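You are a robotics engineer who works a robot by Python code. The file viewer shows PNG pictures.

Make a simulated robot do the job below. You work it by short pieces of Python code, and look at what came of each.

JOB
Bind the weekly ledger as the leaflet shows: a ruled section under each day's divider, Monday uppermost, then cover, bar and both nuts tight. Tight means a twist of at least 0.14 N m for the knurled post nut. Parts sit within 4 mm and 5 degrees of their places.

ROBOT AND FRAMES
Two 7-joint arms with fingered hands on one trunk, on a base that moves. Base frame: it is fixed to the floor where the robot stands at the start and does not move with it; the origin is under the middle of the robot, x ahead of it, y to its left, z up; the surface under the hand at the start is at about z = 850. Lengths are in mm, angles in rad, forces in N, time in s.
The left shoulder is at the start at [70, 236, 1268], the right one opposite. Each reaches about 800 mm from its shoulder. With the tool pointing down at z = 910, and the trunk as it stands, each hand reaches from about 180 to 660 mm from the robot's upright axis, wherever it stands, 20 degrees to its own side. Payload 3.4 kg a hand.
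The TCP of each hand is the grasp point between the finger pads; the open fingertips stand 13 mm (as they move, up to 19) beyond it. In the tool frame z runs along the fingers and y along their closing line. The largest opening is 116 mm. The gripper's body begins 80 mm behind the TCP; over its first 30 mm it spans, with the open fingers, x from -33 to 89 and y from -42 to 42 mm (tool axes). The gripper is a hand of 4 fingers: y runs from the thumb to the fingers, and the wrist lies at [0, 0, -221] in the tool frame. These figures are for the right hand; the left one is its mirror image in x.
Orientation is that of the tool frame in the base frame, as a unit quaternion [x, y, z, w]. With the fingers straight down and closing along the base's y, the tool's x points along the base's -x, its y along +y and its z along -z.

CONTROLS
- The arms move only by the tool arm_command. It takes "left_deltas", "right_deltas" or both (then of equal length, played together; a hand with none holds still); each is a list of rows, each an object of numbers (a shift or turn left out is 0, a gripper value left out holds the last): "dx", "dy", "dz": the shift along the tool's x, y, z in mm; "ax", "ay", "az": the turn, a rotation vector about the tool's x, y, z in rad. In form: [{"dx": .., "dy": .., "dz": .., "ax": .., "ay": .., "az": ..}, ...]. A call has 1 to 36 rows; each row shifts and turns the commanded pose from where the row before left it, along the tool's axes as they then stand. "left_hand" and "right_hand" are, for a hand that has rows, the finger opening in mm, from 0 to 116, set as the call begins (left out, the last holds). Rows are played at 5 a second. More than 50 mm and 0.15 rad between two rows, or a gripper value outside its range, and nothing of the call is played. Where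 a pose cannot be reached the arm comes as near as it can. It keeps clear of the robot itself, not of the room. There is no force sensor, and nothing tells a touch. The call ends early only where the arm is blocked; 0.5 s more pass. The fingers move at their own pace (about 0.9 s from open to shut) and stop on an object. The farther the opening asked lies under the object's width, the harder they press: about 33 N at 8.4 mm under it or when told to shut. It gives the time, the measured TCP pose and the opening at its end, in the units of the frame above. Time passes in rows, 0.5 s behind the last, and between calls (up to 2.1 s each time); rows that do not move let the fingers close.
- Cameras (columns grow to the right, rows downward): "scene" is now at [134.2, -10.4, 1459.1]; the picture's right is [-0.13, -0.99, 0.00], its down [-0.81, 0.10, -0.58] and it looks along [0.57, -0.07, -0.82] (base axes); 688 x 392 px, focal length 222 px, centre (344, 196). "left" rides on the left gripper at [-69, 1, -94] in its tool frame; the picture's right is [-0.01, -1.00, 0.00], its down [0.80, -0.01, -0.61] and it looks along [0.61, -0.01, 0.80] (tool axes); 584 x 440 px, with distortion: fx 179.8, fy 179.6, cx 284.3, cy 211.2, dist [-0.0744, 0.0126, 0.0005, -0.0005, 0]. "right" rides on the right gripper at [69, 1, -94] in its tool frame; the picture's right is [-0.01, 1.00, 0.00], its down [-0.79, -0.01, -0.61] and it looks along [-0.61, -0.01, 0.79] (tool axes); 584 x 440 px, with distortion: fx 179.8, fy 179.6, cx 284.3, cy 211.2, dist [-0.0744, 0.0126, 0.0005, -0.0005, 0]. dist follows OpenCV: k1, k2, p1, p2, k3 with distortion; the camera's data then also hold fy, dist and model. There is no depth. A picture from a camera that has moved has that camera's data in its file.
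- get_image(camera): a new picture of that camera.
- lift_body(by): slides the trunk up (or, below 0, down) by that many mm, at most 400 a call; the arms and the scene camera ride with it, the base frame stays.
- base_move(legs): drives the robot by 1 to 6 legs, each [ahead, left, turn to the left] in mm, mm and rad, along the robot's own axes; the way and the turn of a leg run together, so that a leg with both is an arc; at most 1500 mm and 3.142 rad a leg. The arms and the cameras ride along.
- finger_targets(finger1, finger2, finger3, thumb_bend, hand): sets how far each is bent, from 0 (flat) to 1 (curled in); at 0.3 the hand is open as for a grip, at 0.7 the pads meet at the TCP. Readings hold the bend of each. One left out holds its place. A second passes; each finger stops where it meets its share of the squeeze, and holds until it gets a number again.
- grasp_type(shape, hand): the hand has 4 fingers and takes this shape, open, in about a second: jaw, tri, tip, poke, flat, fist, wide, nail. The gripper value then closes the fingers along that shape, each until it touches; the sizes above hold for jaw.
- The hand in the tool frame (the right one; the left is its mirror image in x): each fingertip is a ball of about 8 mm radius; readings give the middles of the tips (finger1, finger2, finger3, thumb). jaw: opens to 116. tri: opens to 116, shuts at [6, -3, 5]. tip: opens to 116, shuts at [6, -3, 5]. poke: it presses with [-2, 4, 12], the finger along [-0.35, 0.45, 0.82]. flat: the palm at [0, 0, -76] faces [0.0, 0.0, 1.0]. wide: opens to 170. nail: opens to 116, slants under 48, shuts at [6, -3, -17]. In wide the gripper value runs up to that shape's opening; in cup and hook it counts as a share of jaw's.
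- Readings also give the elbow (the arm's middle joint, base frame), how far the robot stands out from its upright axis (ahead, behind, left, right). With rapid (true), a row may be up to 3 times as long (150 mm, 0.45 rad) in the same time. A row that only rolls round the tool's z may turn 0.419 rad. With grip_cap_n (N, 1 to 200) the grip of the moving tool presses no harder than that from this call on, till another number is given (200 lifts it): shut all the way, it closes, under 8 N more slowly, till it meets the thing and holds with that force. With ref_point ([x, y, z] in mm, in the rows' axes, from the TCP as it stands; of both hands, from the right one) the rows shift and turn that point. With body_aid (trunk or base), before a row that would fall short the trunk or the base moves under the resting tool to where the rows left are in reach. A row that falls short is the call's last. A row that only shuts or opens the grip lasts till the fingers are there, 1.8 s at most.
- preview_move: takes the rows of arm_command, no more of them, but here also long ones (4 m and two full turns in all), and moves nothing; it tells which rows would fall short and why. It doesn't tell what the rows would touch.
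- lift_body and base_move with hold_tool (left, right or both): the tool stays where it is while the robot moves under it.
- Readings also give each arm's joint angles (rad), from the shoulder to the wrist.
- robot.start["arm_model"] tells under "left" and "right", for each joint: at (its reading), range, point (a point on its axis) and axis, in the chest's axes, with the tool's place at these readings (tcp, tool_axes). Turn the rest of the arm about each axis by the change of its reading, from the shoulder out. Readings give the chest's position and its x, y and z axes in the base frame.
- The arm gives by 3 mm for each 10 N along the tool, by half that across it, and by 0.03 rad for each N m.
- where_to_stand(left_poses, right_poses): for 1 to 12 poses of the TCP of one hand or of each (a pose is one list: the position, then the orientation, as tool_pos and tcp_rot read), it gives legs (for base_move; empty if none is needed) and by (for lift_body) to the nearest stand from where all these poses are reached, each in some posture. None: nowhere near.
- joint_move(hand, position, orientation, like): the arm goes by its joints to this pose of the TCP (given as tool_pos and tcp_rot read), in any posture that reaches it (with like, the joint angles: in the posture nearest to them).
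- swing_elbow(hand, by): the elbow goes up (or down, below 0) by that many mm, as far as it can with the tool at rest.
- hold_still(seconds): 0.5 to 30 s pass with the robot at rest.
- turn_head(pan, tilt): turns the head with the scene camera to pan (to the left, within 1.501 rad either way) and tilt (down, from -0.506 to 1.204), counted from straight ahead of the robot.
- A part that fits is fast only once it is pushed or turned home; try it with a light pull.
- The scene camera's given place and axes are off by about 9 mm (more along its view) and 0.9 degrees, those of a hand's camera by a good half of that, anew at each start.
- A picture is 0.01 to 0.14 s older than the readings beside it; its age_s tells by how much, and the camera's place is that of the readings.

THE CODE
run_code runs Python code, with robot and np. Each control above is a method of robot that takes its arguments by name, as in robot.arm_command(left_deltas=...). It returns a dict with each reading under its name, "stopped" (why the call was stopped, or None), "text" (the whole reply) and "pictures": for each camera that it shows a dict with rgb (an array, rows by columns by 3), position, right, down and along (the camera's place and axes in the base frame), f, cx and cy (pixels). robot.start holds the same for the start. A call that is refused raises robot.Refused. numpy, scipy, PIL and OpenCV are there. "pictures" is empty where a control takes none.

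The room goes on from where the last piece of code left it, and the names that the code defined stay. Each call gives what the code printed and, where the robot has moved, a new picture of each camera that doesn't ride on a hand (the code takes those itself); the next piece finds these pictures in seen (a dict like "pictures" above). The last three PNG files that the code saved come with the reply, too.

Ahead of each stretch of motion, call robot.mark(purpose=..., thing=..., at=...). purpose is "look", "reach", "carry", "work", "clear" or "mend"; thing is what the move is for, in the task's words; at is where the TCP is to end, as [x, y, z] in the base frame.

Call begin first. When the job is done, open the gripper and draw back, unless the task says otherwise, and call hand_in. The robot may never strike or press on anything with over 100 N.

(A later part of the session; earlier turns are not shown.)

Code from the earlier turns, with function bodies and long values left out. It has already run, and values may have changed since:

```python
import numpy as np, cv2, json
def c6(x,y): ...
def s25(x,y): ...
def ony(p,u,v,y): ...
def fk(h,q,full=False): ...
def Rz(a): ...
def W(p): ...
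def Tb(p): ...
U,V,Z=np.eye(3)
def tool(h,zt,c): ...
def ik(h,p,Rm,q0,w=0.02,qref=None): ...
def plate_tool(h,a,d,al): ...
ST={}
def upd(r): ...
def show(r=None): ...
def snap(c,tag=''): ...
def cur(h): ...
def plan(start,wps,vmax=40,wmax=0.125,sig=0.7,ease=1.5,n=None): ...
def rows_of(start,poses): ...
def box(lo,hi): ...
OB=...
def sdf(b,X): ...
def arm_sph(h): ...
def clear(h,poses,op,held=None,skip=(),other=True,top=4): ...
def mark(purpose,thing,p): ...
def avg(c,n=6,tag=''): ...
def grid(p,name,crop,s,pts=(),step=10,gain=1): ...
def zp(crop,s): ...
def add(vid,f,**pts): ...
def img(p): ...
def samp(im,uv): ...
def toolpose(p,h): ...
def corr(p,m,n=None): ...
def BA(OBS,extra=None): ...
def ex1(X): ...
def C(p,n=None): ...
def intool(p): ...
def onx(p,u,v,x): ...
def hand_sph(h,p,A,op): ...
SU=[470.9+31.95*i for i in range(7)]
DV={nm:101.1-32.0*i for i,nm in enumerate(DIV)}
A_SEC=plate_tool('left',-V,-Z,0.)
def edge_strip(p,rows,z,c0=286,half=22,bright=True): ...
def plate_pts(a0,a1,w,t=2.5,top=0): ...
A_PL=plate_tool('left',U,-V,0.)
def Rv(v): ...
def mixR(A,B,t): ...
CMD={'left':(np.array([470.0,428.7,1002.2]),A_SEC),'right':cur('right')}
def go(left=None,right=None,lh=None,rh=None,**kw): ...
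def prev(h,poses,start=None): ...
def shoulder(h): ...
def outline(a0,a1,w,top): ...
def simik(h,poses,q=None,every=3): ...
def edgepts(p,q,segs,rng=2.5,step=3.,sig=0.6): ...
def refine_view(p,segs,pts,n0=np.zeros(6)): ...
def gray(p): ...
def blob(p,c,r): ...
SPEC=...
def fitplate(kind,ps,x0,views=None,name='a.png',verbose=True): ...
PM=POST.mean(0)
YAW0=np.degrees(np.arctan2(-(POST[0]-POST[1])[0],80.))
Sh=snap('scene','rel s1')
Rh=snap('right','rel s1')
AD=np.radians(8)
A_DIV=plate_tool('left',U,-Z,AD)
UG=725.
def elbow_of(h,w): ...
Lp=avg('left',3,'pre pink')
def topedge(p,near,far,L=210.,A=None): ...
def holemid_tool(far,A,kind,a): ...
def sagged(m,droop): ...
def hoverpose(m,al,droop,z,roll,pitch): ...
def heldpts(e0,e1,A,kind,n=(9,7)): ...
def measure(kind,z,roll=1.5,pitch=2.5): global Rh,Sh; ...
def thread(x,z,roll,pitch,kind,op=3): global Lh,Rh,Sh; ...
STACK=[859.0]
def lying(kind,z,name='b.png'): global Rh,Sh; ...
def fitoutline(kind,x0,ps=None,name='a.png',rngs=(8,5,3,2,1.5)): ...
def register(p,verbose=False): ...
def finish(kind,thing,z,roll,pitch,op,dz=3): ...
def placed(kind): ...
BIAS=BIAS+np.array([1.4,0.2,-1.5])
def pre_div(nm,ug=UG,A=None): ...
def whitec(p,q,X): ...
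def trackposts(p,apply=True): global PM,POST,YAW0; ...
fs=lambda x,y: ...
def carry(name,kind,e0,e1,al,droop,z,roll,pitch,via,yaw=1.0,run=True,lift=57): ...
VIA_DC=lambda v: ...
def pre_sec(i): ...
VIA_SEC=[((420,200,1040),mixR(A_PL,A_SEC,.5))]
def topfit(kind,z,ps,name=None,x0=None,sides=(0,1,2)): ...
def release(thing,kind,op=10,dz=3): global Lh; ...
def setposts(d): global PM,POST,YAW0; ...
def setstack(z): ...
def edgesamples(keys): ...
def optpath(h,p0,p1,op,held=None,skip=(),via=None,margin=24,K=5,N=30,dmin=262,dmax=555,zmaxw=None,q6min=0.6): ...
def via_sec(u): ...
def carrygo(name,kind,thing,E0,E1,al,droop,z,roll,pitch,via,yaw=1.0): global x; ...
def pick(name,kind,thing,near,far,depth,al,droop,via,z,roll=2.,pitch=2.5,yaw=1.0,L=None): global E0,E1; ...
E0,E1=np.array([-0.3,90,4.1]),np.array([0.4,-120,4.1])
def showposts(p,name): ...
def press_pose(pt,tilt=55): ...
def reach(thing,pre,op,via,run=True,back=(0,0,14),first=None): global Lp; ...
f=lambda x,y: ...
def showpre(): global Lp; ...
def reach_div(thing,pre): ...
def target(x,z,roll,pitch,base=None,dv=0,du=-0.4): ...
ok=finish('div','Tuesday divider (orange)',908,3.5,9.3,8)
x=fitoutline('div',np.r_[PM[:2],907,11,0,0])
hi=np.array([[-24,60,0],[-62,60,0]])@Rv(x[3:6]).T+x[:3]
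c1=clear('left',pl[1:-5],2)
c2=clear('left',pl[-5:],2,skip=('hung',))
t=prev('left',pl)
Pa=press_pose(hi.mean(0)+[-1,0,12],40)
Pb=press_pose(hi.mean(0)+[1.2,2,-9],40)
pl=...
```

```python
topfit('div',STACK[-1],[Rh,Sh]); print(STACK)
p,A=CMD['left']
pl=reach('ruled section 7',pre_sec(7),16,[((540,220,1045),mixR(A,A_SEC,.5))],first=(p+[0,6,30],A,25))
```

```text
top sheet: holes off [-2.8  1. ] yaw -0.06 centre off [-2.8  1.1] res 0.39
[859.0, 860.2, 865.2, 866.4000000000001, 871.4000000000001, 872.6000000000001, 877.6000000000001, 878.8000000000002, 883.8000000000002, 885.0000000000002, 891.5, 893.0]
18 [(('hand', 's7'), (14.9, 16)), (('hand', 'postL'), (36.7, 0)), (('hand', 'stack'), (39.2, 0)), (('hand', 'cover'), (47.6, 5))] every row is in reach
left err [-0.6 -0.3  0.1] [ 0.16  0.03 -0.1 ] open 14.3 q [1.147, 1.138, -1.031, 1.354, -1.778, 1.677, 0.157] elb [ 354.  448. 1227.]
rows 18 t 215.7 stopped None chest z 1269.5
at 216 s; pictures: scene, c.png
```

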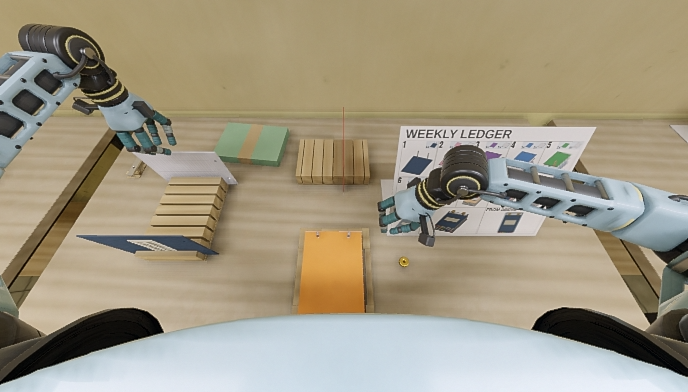

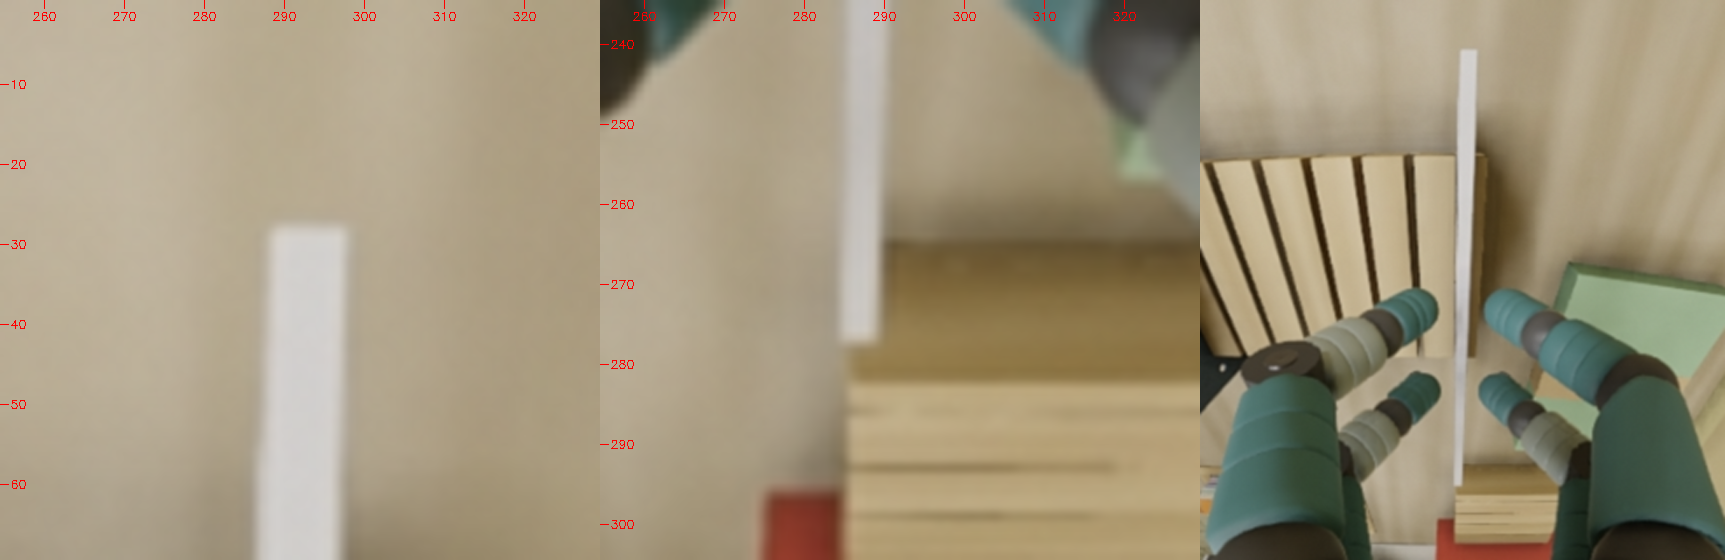

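```python
pick('s7','sec','ruled section 7',(292.9,27.7),(286.7,277.3),9.5,0.,4.6,via_sec(SU[6]),926.5,roll=3.0,pitch=8.5)
print(clear('left',[target(x,911,3.0,9.3)],0,top=2))
```

```text
near [  1.7  90.7 -23.2] far [   1.2 -119.3  -23.2] abs [ 663.9  516.7 1005.8] [ 663.4  306.7 1005.8]
shift [  1.4  -0.  -28.7] slant 0.14
left err [-0.5  0.8  1.2] [ 0.16  0.03 -0.1 ] open 14.3 q [1.126, 1.133, -1.093, 1.333, -1.772, 1.593, 0.154] elb [ 356.  444. 1219.]
rows 4 t 217.3 stopped None chest z 1270.1
left err [-0.3  0.7  1.1] [ 0.22  0.12 -0.1 ] open 0.0 q [1.126, 1.131, -1.093, 1.333, -1.772, 1.595, 0.154] elb [ 356.  446. 1222.]
rows 1 t 219.0 stopped None chest z 1270.1
[[-18.5, 7.9, 4.8], [18.6, 8.1, 4.5], [18.3, -6.1, 4.5], [-19.3, -6.1, 3.7]]
24 hover [373.6   63.97 945.38] [(('held', 'srack'), (17.7, 17)), (('hand', 'cover'), (18.4, 15)), (('held', 'cover'), (24.6, 7)), (('held', 'postR'), (40.7, 34)), (('held', 'postL'), (44.3, 34))] every row is in reach
left err [-1.9  1.3  1.4] [ 0.06 -0.08 -0.31] open 0.1 q [0.433, 1.283, -1.595, 1.988, 0.044, 0.881, 0.527] elb [ 269.  463. 1172.]
rows 24 t 225.1 stopped None chest z 1267.1
fit [477.29  -2.76 929.64   3.39   9.35   0.11 147.92  12.99] [(8, array([-0.2, -0.1, -0.2, -0.5,  0.2, -0.4])), (9, array([ 0.2, -0.7, -1.1,  0.3,  0.3,  0.1]))]
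   ('right', [0.4, -0.1, 0.0], [[0.05, 0.01], [0.02, -0.0]], [np.float32(28.6), np.float32(36.7)])
   ('scene', [-0.3, 0.01, 0.0], [[0.04, -0.65], [0.17, -0.54]], [np.float32(7.0), np.float32(7.4)])
  hole - post tip: L [-0.09 -2.18 14.51] R [-0.02 -2.04  9.78]
[(('hand', 'stack'), (1.1, 0)), (('hand', 'cover'), (16.0, 0))]
at 225 s; pictures: scene, a.png
```

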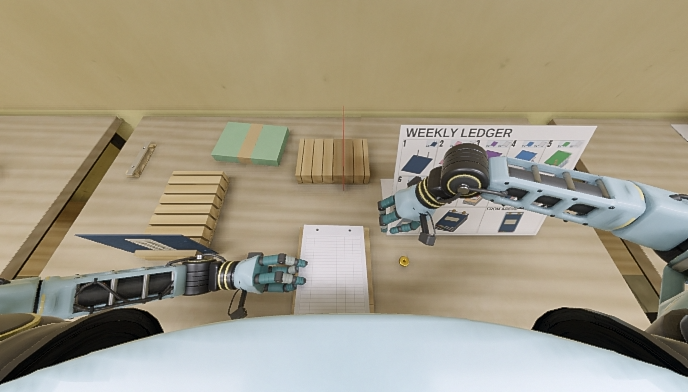

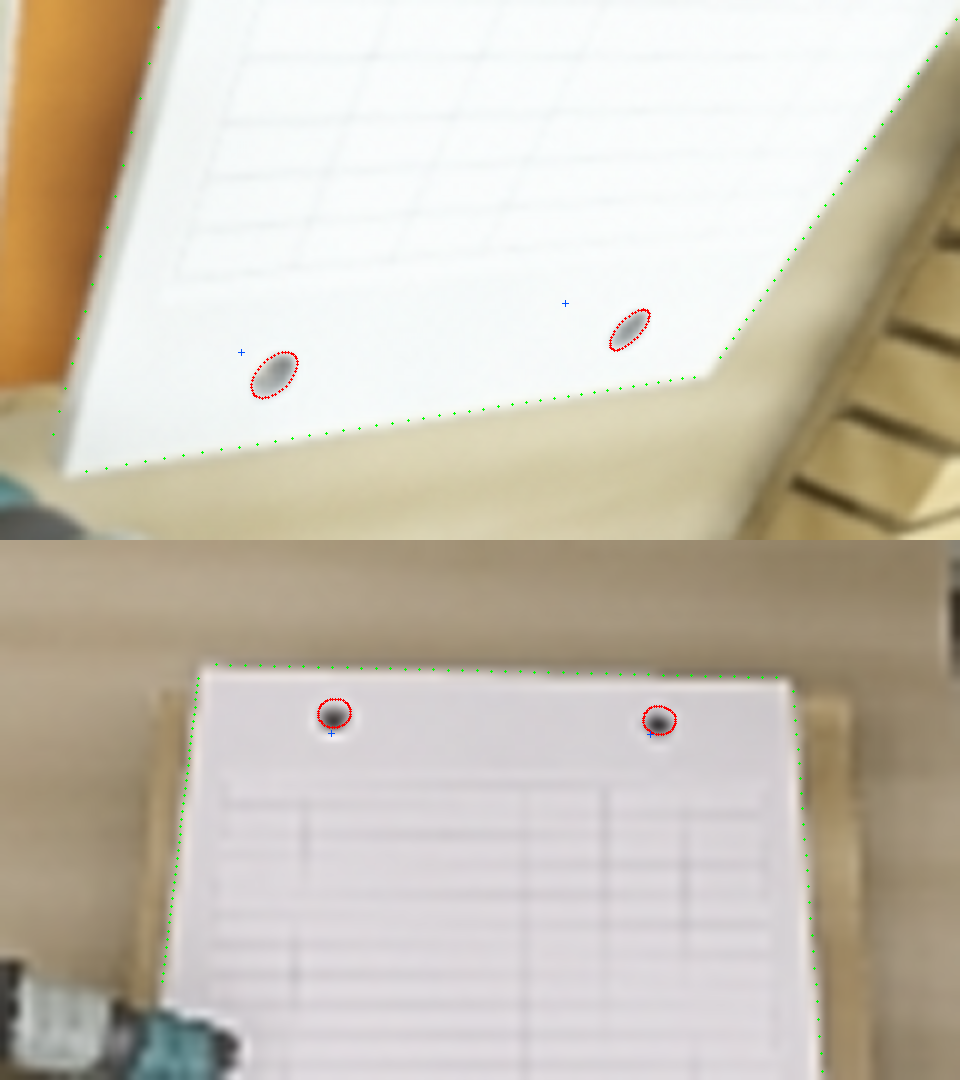

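```python
def target(x,z,roll,pitch,base=None,dv=0,du=0.):
    p,A=base or CMD['left']; D=Rv([roll,pitch,YAW0])@Rv(x[3:6]).T
    return np.array([PM[0]+du,PM[1]+dv,z])+D@(p-x[:3]),D@A
def laydown_plan(kind,z,roll,pitch,phi=25,gap=12):
    sp=SPEC[kind];t=sp['t'];p,A=CMD['left'];D0=Rv([roll,pitch,YAW0]);H0=np.r_[PM[:2],z];kt=np.array([0,0,3.7])
    k=D0.T@(p+A@kt-H0);k[2]=-t/2;Ar=D0.T@A
    Kz=STACK[-1]+gap+(t/2+4.7)*np.cos(np.radians(phi)); rf=np.degrees(np.arcsin((Kz-STACK[-1]-t/2)/(k[1]+sp['W']/2)))
    Df=Rv([rf,0.5,YAW0]);Hf=np.r_[PM[:2],Kz-(Df@k)[2]]
    ds=np.arange(0,45,.25); dl=ds[np.argmin([abs(np.degrees(np.arcsin(-(Df@Ar@Rv([d,0,0]))[2,2]))-phi) for d in ds])]
    K0=p+A@kt;Kf=Hf+Df@k;out=[]
    for s in(.1,.27,.45,.63,.8,.93,1):
        D=Rv(np.array([roll,pitch,YAW0])*(1-s)+np.array([rf,.5,YAW0])*s);K=np.r_[(np.r_[PM[:2],0]+D@k)[:2],K0[2]+s*(Kf[2]-K0[2])];A2=D@Ar@Rv([dl*s,0,0]);out.append((K-A2@kt,A2))
    print('k',k.round(1),'roll',round(rf,1),'holes z',Hf[2].round(1),'pivot',dl,'TCP',out[-1][0].round(1),[clear('left',[o],t-6.6,top=1)[0][1][0] for o in out],clear('left',out,0,skip=('stack',),top=2),prev('left',out))
    return out,np.r_[Hf,rf,.5,YAW0]
mark('work','ruled section 7',target(x,911,3.4,9.4)[0]); thread(x,911,3.4,9.4,'sec')
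x2=fitoutline('sec',np.r_[PM[:2],911,3.4,9.4,0],name=None,rngs=(6,4,2,1.5))
ld,xf=laydown_plan('sec',911,3.4,9.4)
```

```text
TCP [374.   66.7 926.8] wrist [370.5 287.6 920.9] [(('hand', 'stack'), (-1.5, 0)), (('hand', 'frame'), (15.2, 0)), (('hand', 'cover'), (15.4, 0))]
left err [-1.6 -1.2  0.7] [ 0.08 -0.14  0.02] open 0.2 q [0.463, 1.229, -1.653, 1.906, 0.068, 0.915, 0.489] elb [ 279.  455. 1158.]
rows 6 t 226.7 stopped None chest z 1267.2
outline [479.2  -1.3 908.    5.2   9.4   0.1] holes [[1.9, -0.8, -5.9], [1.7, -0.5, -13.1]]
k [-104.4   63.6   -2.5] roll 6.7 holes z 905.7 pivot 23.25 TCP [373.2  66.5 913.1] [2.3, 3.0, 2.7, 2.6, 2.2, 1.5, 0.9] [(('hand', 'cover'), (12.6, 1)), (('hand', 'frame'), (19.9, 0))] every row is in reach
at 227 s; pictures: scene, a.png
```

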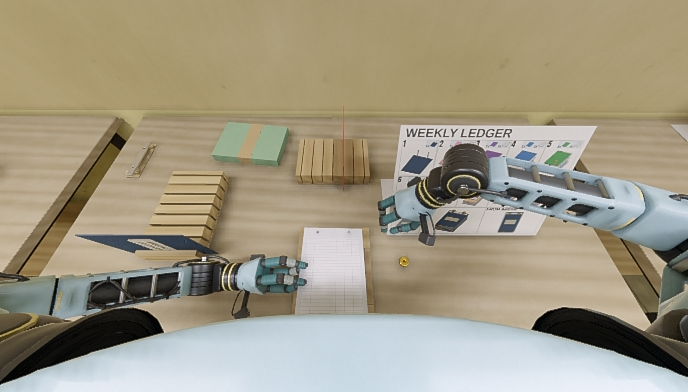

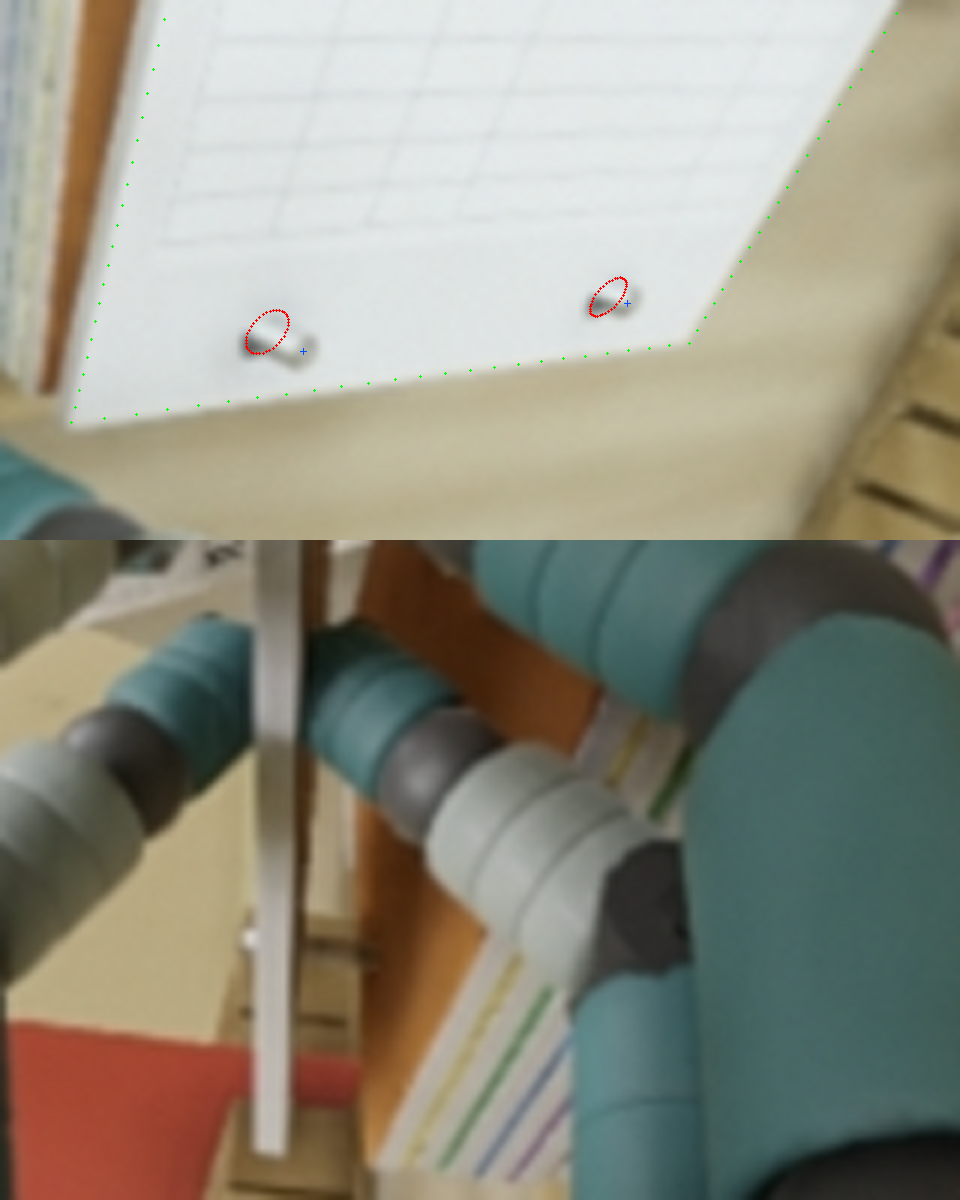

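```python
mark('work','ruled section 7',ld[-1][0]); go(left=ld)
Sh=avg('scene',3,'ld'); Rh=avg('right',2,'ld'); Lh=avg('left',2,'ld'); print(ST['left_fingertips'])
x3=fitoutline('sec',xf,rngs=(5,3,2,1.5)); grid(Lh,'b.png',(200,0,480,320),3,step=20)
```

```text
left err [-2.7  1.2  1.6] [-0.32  0.47 -0.3 ] open 0.0 q [0.684, 1.41, -1.756, 2.243, -0.456, 0.396, 0.899] elb [ 267.  472. 1211.]
rows 7 t 228.5 stopped None chest z 1267.1
[[-18.4, 4.8, 3.1], [18.9, 5.4, 3.2], [19.2, -8.1, 5.3], [-18.7, -8.2, 4.6]]
outline [477.4  -1.1 907.    6.4   0.4  -0.3] holes [[0.1, -0.7, -6.1], [-0.0, -0.2, -15.0]]
at 229 s; pictures: scene, a.png, b.png
```

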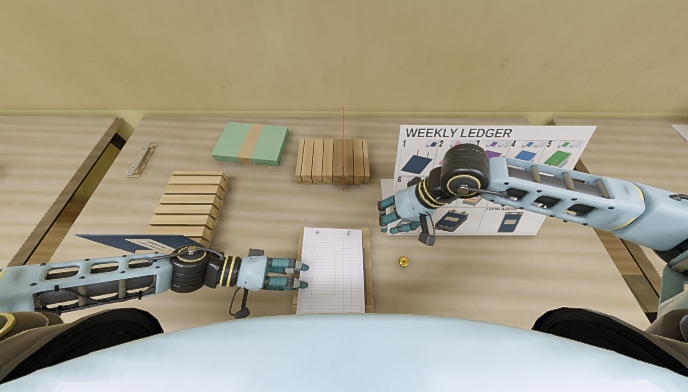

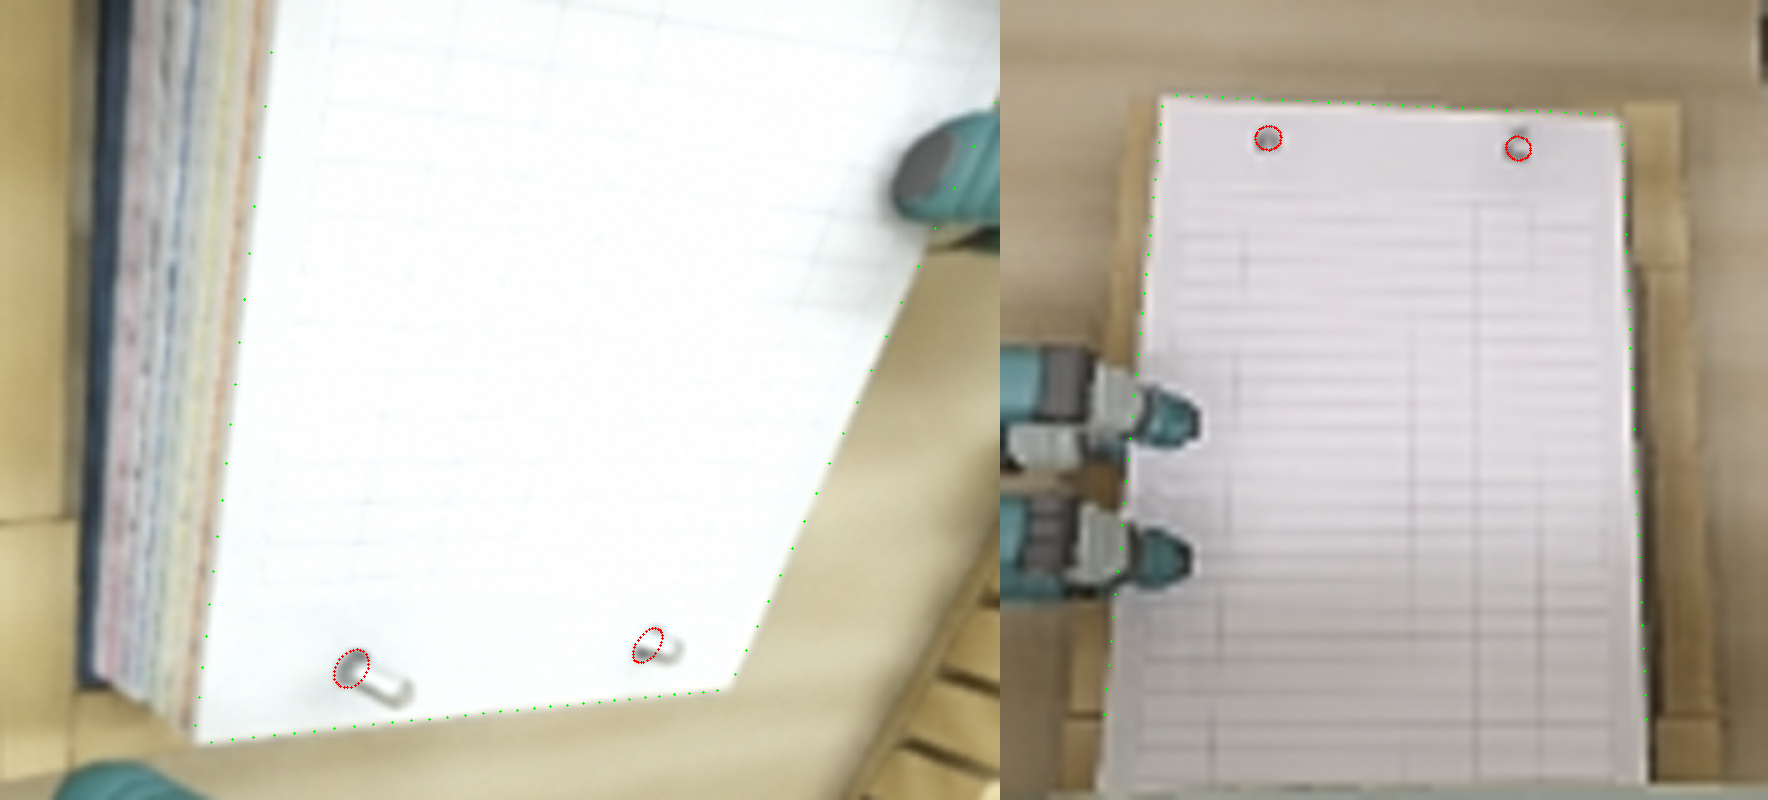

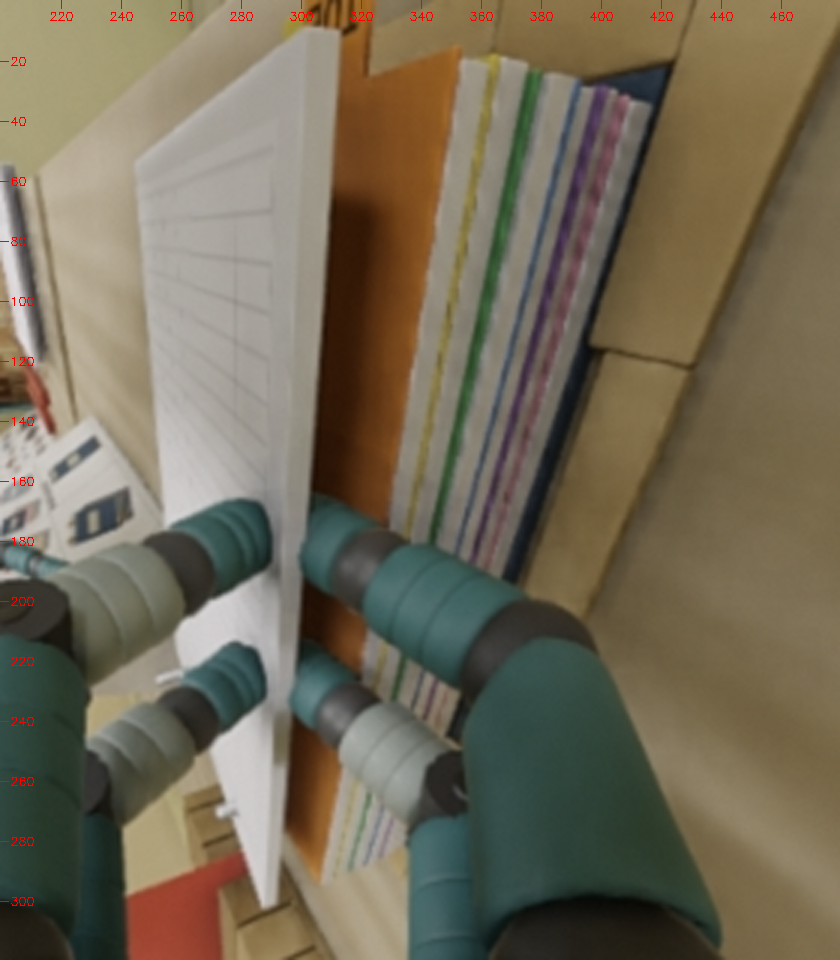

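```python
import inspect
ok=release('ruled section 7','sec',op=8,dz=3); print(ok)
```

```text
left err [-1.2  0.4  1.3] [ 0.21 -0.05 -0.18] open 8.9 q [0.576, 1.578, -1.773, 2.295, -0.34, 0.461, 0.641] elb [ 235.  480. 1242.]
rows 4 t 229.9 stopped None chest z 1267.1
colour steps: left, far, across [117. 111.   5.]
top sheet: holes off [-1.2  0.1] yaw 0.61 centre off [-1.2 -0.9] res 0.37
True
at 230 s; pictures: scene, b.png
```

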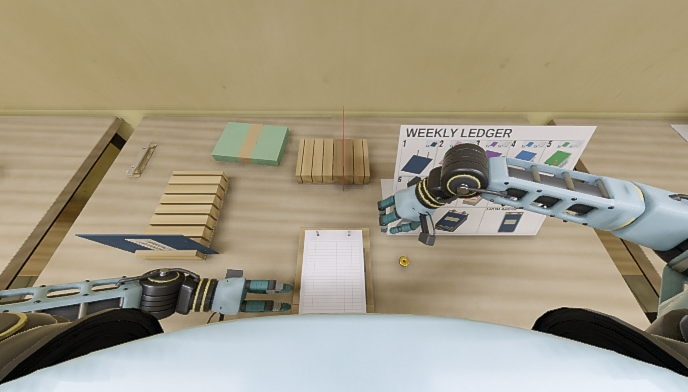

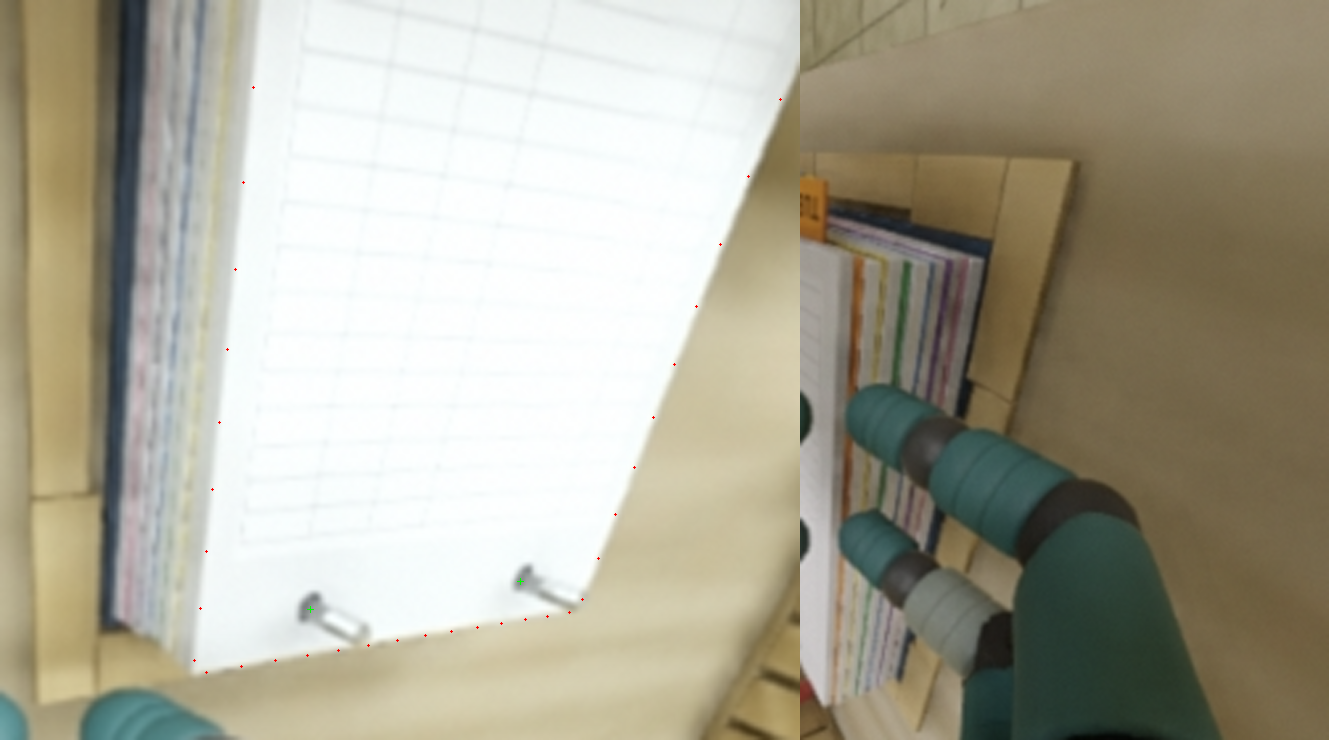

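```python
print(UG, CMD['left'][0])
reach_div('red Monday divider',pre_div('red'))
```

```text
725.0 [328.19 102.47 916.08]
16 [(('hand', 'red'), (19.5, 12)), (('hand', 'stack'), (32.6, 0)), (('hand', 'cover'), (59.4, 0)), (('hand', 'postL'), (65.7, 4))] left hand would fall short: row 3, 4 (row 3: joint 4 at its end (1 is at the shoulder); short by 12.0 mm and 0.017 rad; another posture of the arm reaches the last pose; with body_aid the robot looks for a place from which the rows are in reach)
at 230 s; pictures: scene
```

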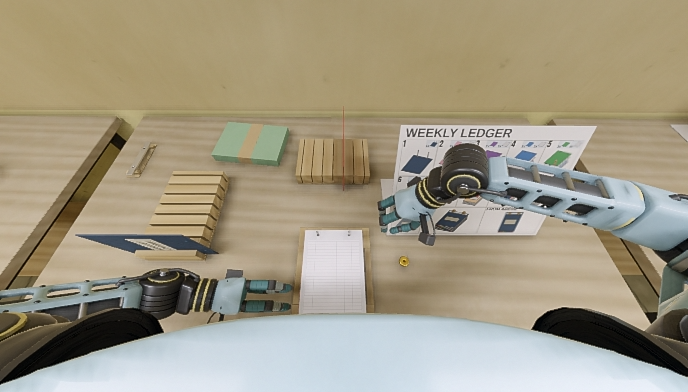

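```python
p,A=CMD['left']; pre=pre_div('red')
print((p-221*A[:,2]).round(1), np.linalg.norm(p-221*A[:,2]-shoulder('left')))
via=[((350,70,945),mixR(A,A_DIV,.02)),((410,15,972),mixR(A,A_DIV,.12)),((505,5,1000),mixR(A,A_DIV,.33)),((595,-8,1044),mixR(A,A_DIV,.63))]
pl=plan(CMD['left'],via+[(pre[0]+[-25,0,16],A_DIV),pre+(14,)],sig=0.9); c=clear('left',pl[1:-2],8); t=prev('left',pl); print(len(pl),c,t)
print([round(np.linalg.norm(a-221*b[:,2]-shoulder('left'))) for a,b in pl])
simik('left',pl)
```

```text
[ 326.2  302.9 1009.1] 293.81664172400053
16 [(('hand', 'red'), (19.7, 12)), (('hand', 'stack'), (21.1, 0)), (('hand', 'cover'), (45.9, 0)), (('hand', 'postL'), (46.1, 3))] every row is in reach
[286, 267, 255, 253, 261, 277, 299, 324, 355, 389, 425, 462, 492, 512, 523, 527]
0 [335.  94. 923.] [ 0.01 -0.9  -0.43] [ 0.6   1.56 -1.76  2.31 -0.4   0.43  0.74] 0.0 0.0 [ 236.  482. 1238.] [ 333.  294. 1018.]
3 [407.  26. 969.] [ 0.02 -0.84 -0.54] [ 0.97  1.34 -1.76  2.44 -1.45  0.34  2.15] 0.0 0.0 [ 293.  469. 1213.] [ 402.  212. 1089.]
6 [ 511.    4. 1005.] [ 0.06 -0.66 -0.75] [ 1.27  1.03 -1.61  2.26 -1.66  0.74  2.72] 0.0 0.0 [ 381.  428. 1217.] [ 499.  151. 1170.]
9 [ 607.  -10. 1041.] [ 0.1  -0.36 -0.93] [ 1.52  0.63 -1.59  1.87 -1.59  1.16  2.8 ] 0.0 0.0 [ 459.  347. 1257.] [ 585.   70. 1246.]
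12 [ 692.  -23. 1043.] [ 0.13 -0.05 -0.99] [ 1.62  0.23 -1.66  1.32 -1.6   1.4   2.67] 0.0 0.0 [ 495.  242. 1279.] [ 662.  -12. 1262.]
15 [ 725.  -25. 1030.] [ 0.14  0.   -0.99] [ 1.6   0.1  -1.68  1.06 -1.61  1.41  2.55] 0.0 0.0 [ 497.  206. 1272.] [ 694.  -25. 1249.]
at 230 s; pictures: scene
```

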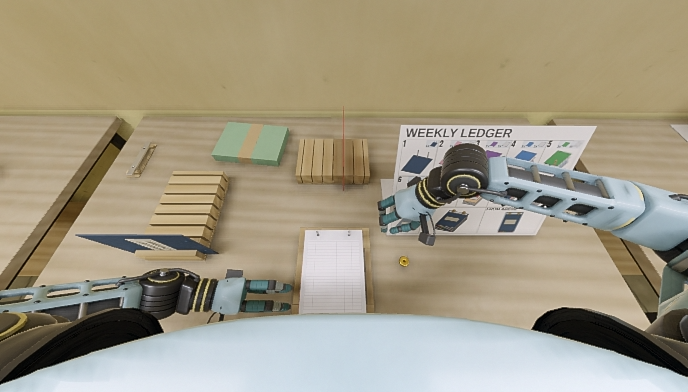

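```python
via=[((366,78,944),mixR(A,A_DIV,.02)),((432,30,972),mixR(A,A_DIV,.12)),((515,8,1003),mixR(A,A_DIV,.35)),((595,-8,1046),mixR(A,A_DIV,.64))]
pl=plan(CMD['left'],via+[(pre[0]+[-25,0,16],A_DIV),pre+(14,)],sig=0.9); c=clear('left',pl[1:-2],8); t=prev('left',pl); print(len(pl),c,t)
print([round(np.linalg.norm(a-221*b[:,2]-shoulder('left'))) for a,b in pl])
if c[0][1][0]>15 and t.startswith('every'):
    mark('reach','red Monday divider',pre[0]-[0,0,28]); go(left=pl,lh=8); showpre()
```

```text
16 [(('hand', 'red'), (19.6, 12)), (('hand', 'stack'), (20.4, 0)), (('hand', 'cover'), (33.4, 0)), (('hand', 'postL'), (42.8, 3))] every row is in reach
[288, 276, 268, 267, 272, 285, 305, 329, 357, 391, 427, 463, 493, 512, 523, 527]
left err [-1.7 -2.8  0.3] [ 0.24  0.11 -0.32] open 8.8 q [1.593, 0.122, -1.66, 1.117, -1.632, 1.428, 2.573] elb [ 499.  215. 1271.]
rows 16 t 234.4 stopped None chest z 1266.0
at 234 s; pictures: scene, c.png
```

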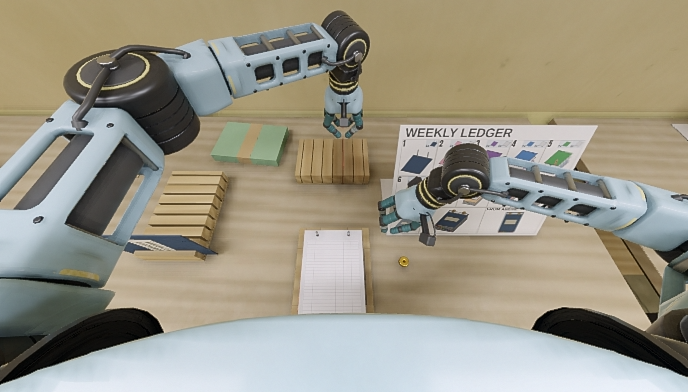

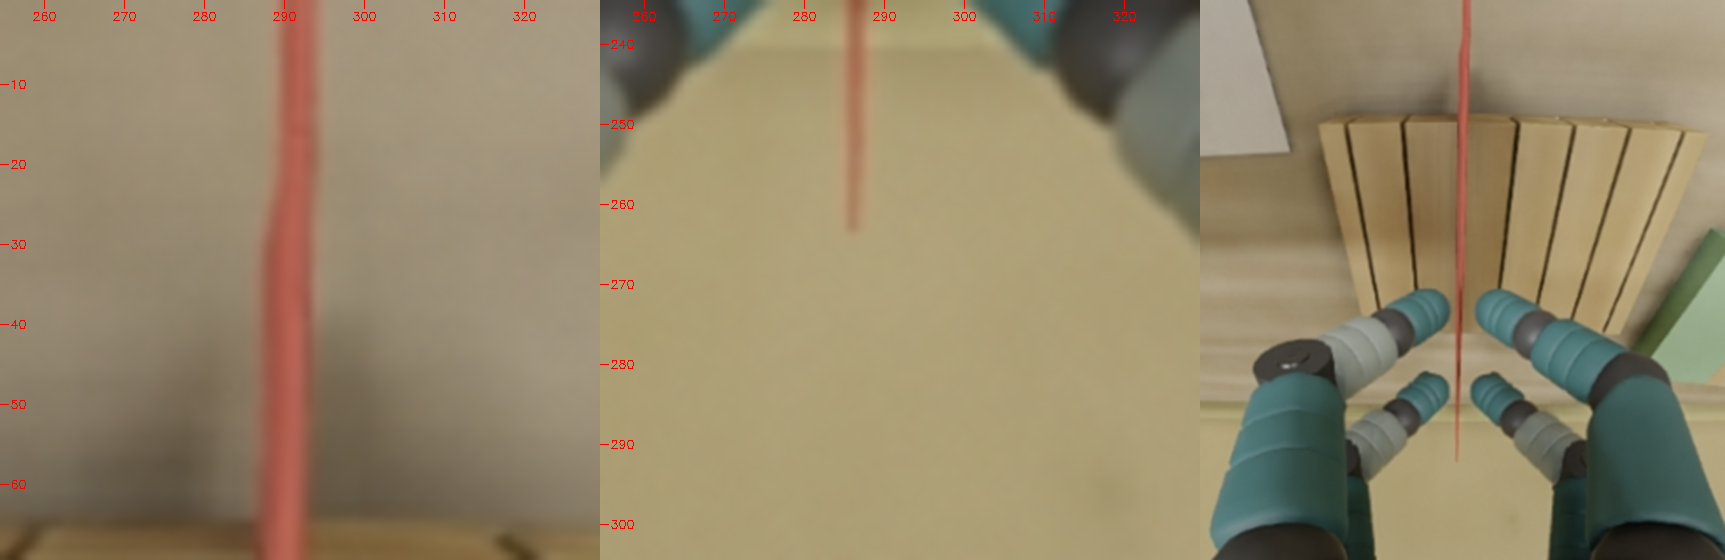

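```python
for ny in (14,16,18): topedge(Lp,(291.5,ny),(286.1,263.4))
print(E0,E1)
im=Lp['rgb'].astype(float)
print(im[8:24,290:294].mean(axis=1).round())
```

```text
near [-92.    1.9 -25.4] far [118.    2.9 -25.4] abs [ 633.   -23.3 1004.6] [ 843.   -22.3 1004.6]
near [-91.4   1.9 -25.7] far [118.6   2.9 -25.7] abs [ 633.6  -23.3 1004.3] [ 843.6  -22.3 1004.3]
near [-90.8   1.9 -26. ] far [119.2   2.9 -26. ] abs [ 634.2  -23.3 1004. ] [ 844.2  -22.3 1004. ]
[ 0.22 90.7   6.1 ] [  -0.28 -119.3     6.1 ]
[[172.  99.  82.]
 [173. 100.  82.]
 [172. 100.  82.]
 [172. 100.  81.]
 [172. 100.  82.]
 [172. 101.  83.]
 [173. 102.  83.]
 [172. 100.  82.]
 [170.  98.  79.]
 [174. 101.  82.]
 [173. 100.  81.]
 [173. 100.  81.]
 [173. 100.  81.]
 [173. 100.  82.]
 [174. 100.  82.]
 [173.  98.  81.]]
at 234 s; pictures: none, as the robot has not moved
```

```python
print(A_DIV.round(3), A_SEC.round(3), A_PL.round(3), AD, BIAS, STACK[-1], sep='\n')
for al in (8,-8,0): print(al, plate_tool('left',U,-Z,al).round(3).tolist())
```

```text
[[ 0.99  0.    0.14]
 [-0.   -1.    0.  ]
 [ 0.14 -0.   -0.99]]
[[-0. -1. -0.]
 [-1.  0. -0.]
 [-0.  0. -1.]]
[[ 1.  0.  0.]
 [-0.  0. -1.]
 [ 0.  1.  0.]]
0.13962634015954636
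[-2.44  1.45 -2.37]
898.0
8 [[0.146, 0.0, 0.989], [-0.0, 1.0, 0.0], [-0.989, -0.0, 0.146]]
-8 [[0.146, 0.0, -0.989], [0.0, 1.0, 0.0], [0.989, -0.0, 0.146]]
0 [[1.0, 0.0, 0.0], [0.0, -1.0, 0.0], [-0.0, 0.0, -1.0]]
at 234 s; pictures: none, as the robot has not moved
```

```python
pick('red','div','red Monday divider',(291.5,16),(286.1,263.4),9.5,AD,5,VIA_DC(DV['red']),924.5,roll=3,pitch=9.5)
```

```text
near [-91.4   1.9 -25.7] far [118.6   2.9 -25.7] abs [ 633.6  -23.3 1004.3] [ 843.6  -22.3 1004.3]
shift [ -0.    2.3 -31.2] slant -0.27
left err [-2.4 -0.9  1.7] [ 0.24  0.11 -0.32] open 8.8 q [1.546, 0.124, -1.686, 1.11, -1.662, 1.379, 2.573] elb [ 500.  214. 1257.]
rows 5 t 235.7 stopped None chest z 1266.0
left err [-2.3 -1.3  1.2] [ 0.13  0.09 -0.32] open 0.0 q [1.545, 0.124, -1.686, 1.112, -1.662, 1.377, 2.574] elb [ 500.  214. 1257.]
rows 1 t 236.8 stopped None chest z 1266.0
[[-19.1, 5.2, 3.6], [18.6, 5.6, 4.4], [18.7, -5.3, 4.4], [-19.0, -5.4, 2.8]]
19 hover [374.81  63.85 946.81] [(('held', 'drack'), (17.3, 12)), (('hand', 'cover'), (20.5, 23)), (('held', 'postR'), (26.9, 16)), (('held', 'other'), (42.7, 24)), (('held', 'stack'), (42.9, 3))] every row is in reach
left err [-2.1  0.9  1.1] [ 0.28  0.29 -0.33] open 0.8 q [0.583, 1.316, -1.836, 2.063, 0.3, 0.81, 0.278] elb [ 270.  466. 1181.]
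rows 19 t 241.9 stopped None chest z 1266.3
fit [476.4   -3.41 925.25   3.8   11.01  -0.55 147.25  13.02] [(8, array([-0.2, -0.1, -0.2, -0.9,  0.3, -0.1])), (9, array([ 0.2, -0.6, -1.6,  0.3,  0.2, -0. ]))]
   ('right', [0.5, 0.0, -0.0], [[-0.05, -0.03], [0.04, -0.02]], [np.float32(34.0), np.float32(41.9)])
   ('scene', [-0.3, 0.0, 0.0], [[0.09, -0.26], [-0.03, -0.42]], [np.float32(12.0), np.float32(7.2)])
  hole - post tip: L [-0.47 -2.85 10.34] R [-1.43 -2.67  5.15]
at 242 s; pictures: scene, a.png
```

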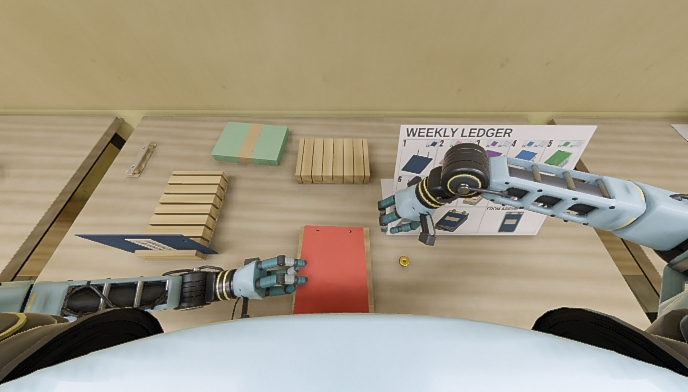

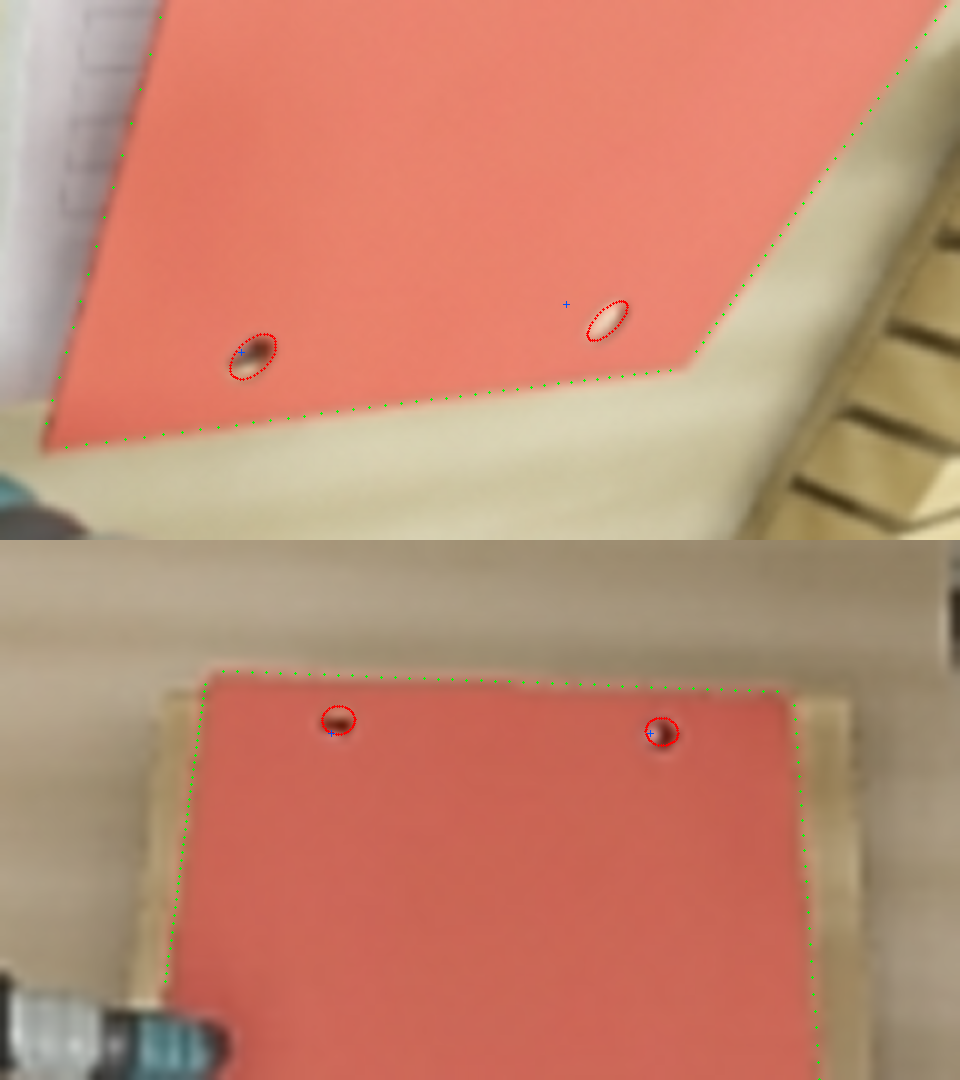

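```python
for z,pi in((909,10.5),(909,11),(909,12),(908,12)):
    T=target(x,z,3.6,pi); print(z,pi,T[0].round(1),clear('left',[T],0,top=2),prev('left',[target(x,x[2]-.5,3.6,pi),T]))
```

```text
909 10.5 [375.2  66.1 929.4] [(('hand', 'stack'), (1.5, 0)), (('hand', 'frame'), (22.4, 0))] every row is in reach
909 11 [375.3  66.1 930.3] [(('hand', 'stack'), (2.0, 0)), (('hand', 'frame'), (23.2, 0))] every row is in reach
909 12 [375.7  66.  932.1] [(('hand', 'stack'), (3.0, 0)), (('hand', 'frame'), (24.9, 0))] every row is in reach
908 12 [375.7  66.  931.1] [(('hand', 'stack'), (2.3, 0)), (('hand', 'frame'), (23.9, 0))] every row is in reach
at 242 s; pictures: scene
```

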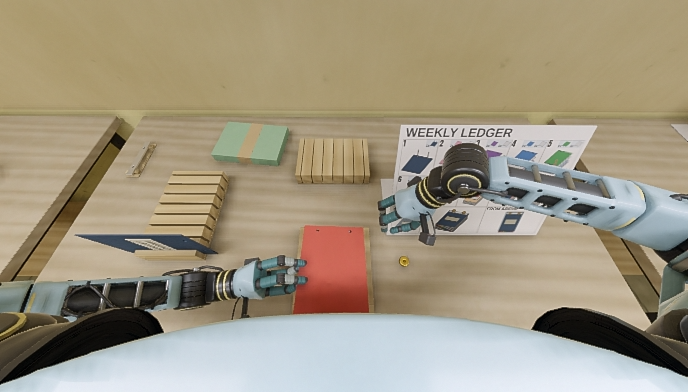

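```python
thread(x,909.5,3.6,11.5,'div')
xo=fitoutline('div',np.r_[PM[:2],909.5,3.6,11.5,YAW0],name='b.png')
```

```text
TCP [375.5  66.  931.7] wrist [338.7 283.9 929.1] [(('hand', 'stack'), (-0.9, 0)), (('hand', 'frame'), (20.5, 0)), (('hand', 'table'), (24.4, 0))]
left err [-1.8 -0.7  2.2] [-0.05 -0.74 -0.4 ] open 1.2 q [0.557, 1.272, -1.833, 1.993, 0.314, 0.85, 0.251] elb [ 272.  460. 1170.]
rows 5 t 243.5 stopped None chest z 1266.4
outline [478.5  -0.6 917.6   2.    8.3  -0.3] holes [[1.3, 0.0, 1.5], [1.1, 0.1, -1.3]]
at 244 s; pictures: scene, a.png, b.png
```

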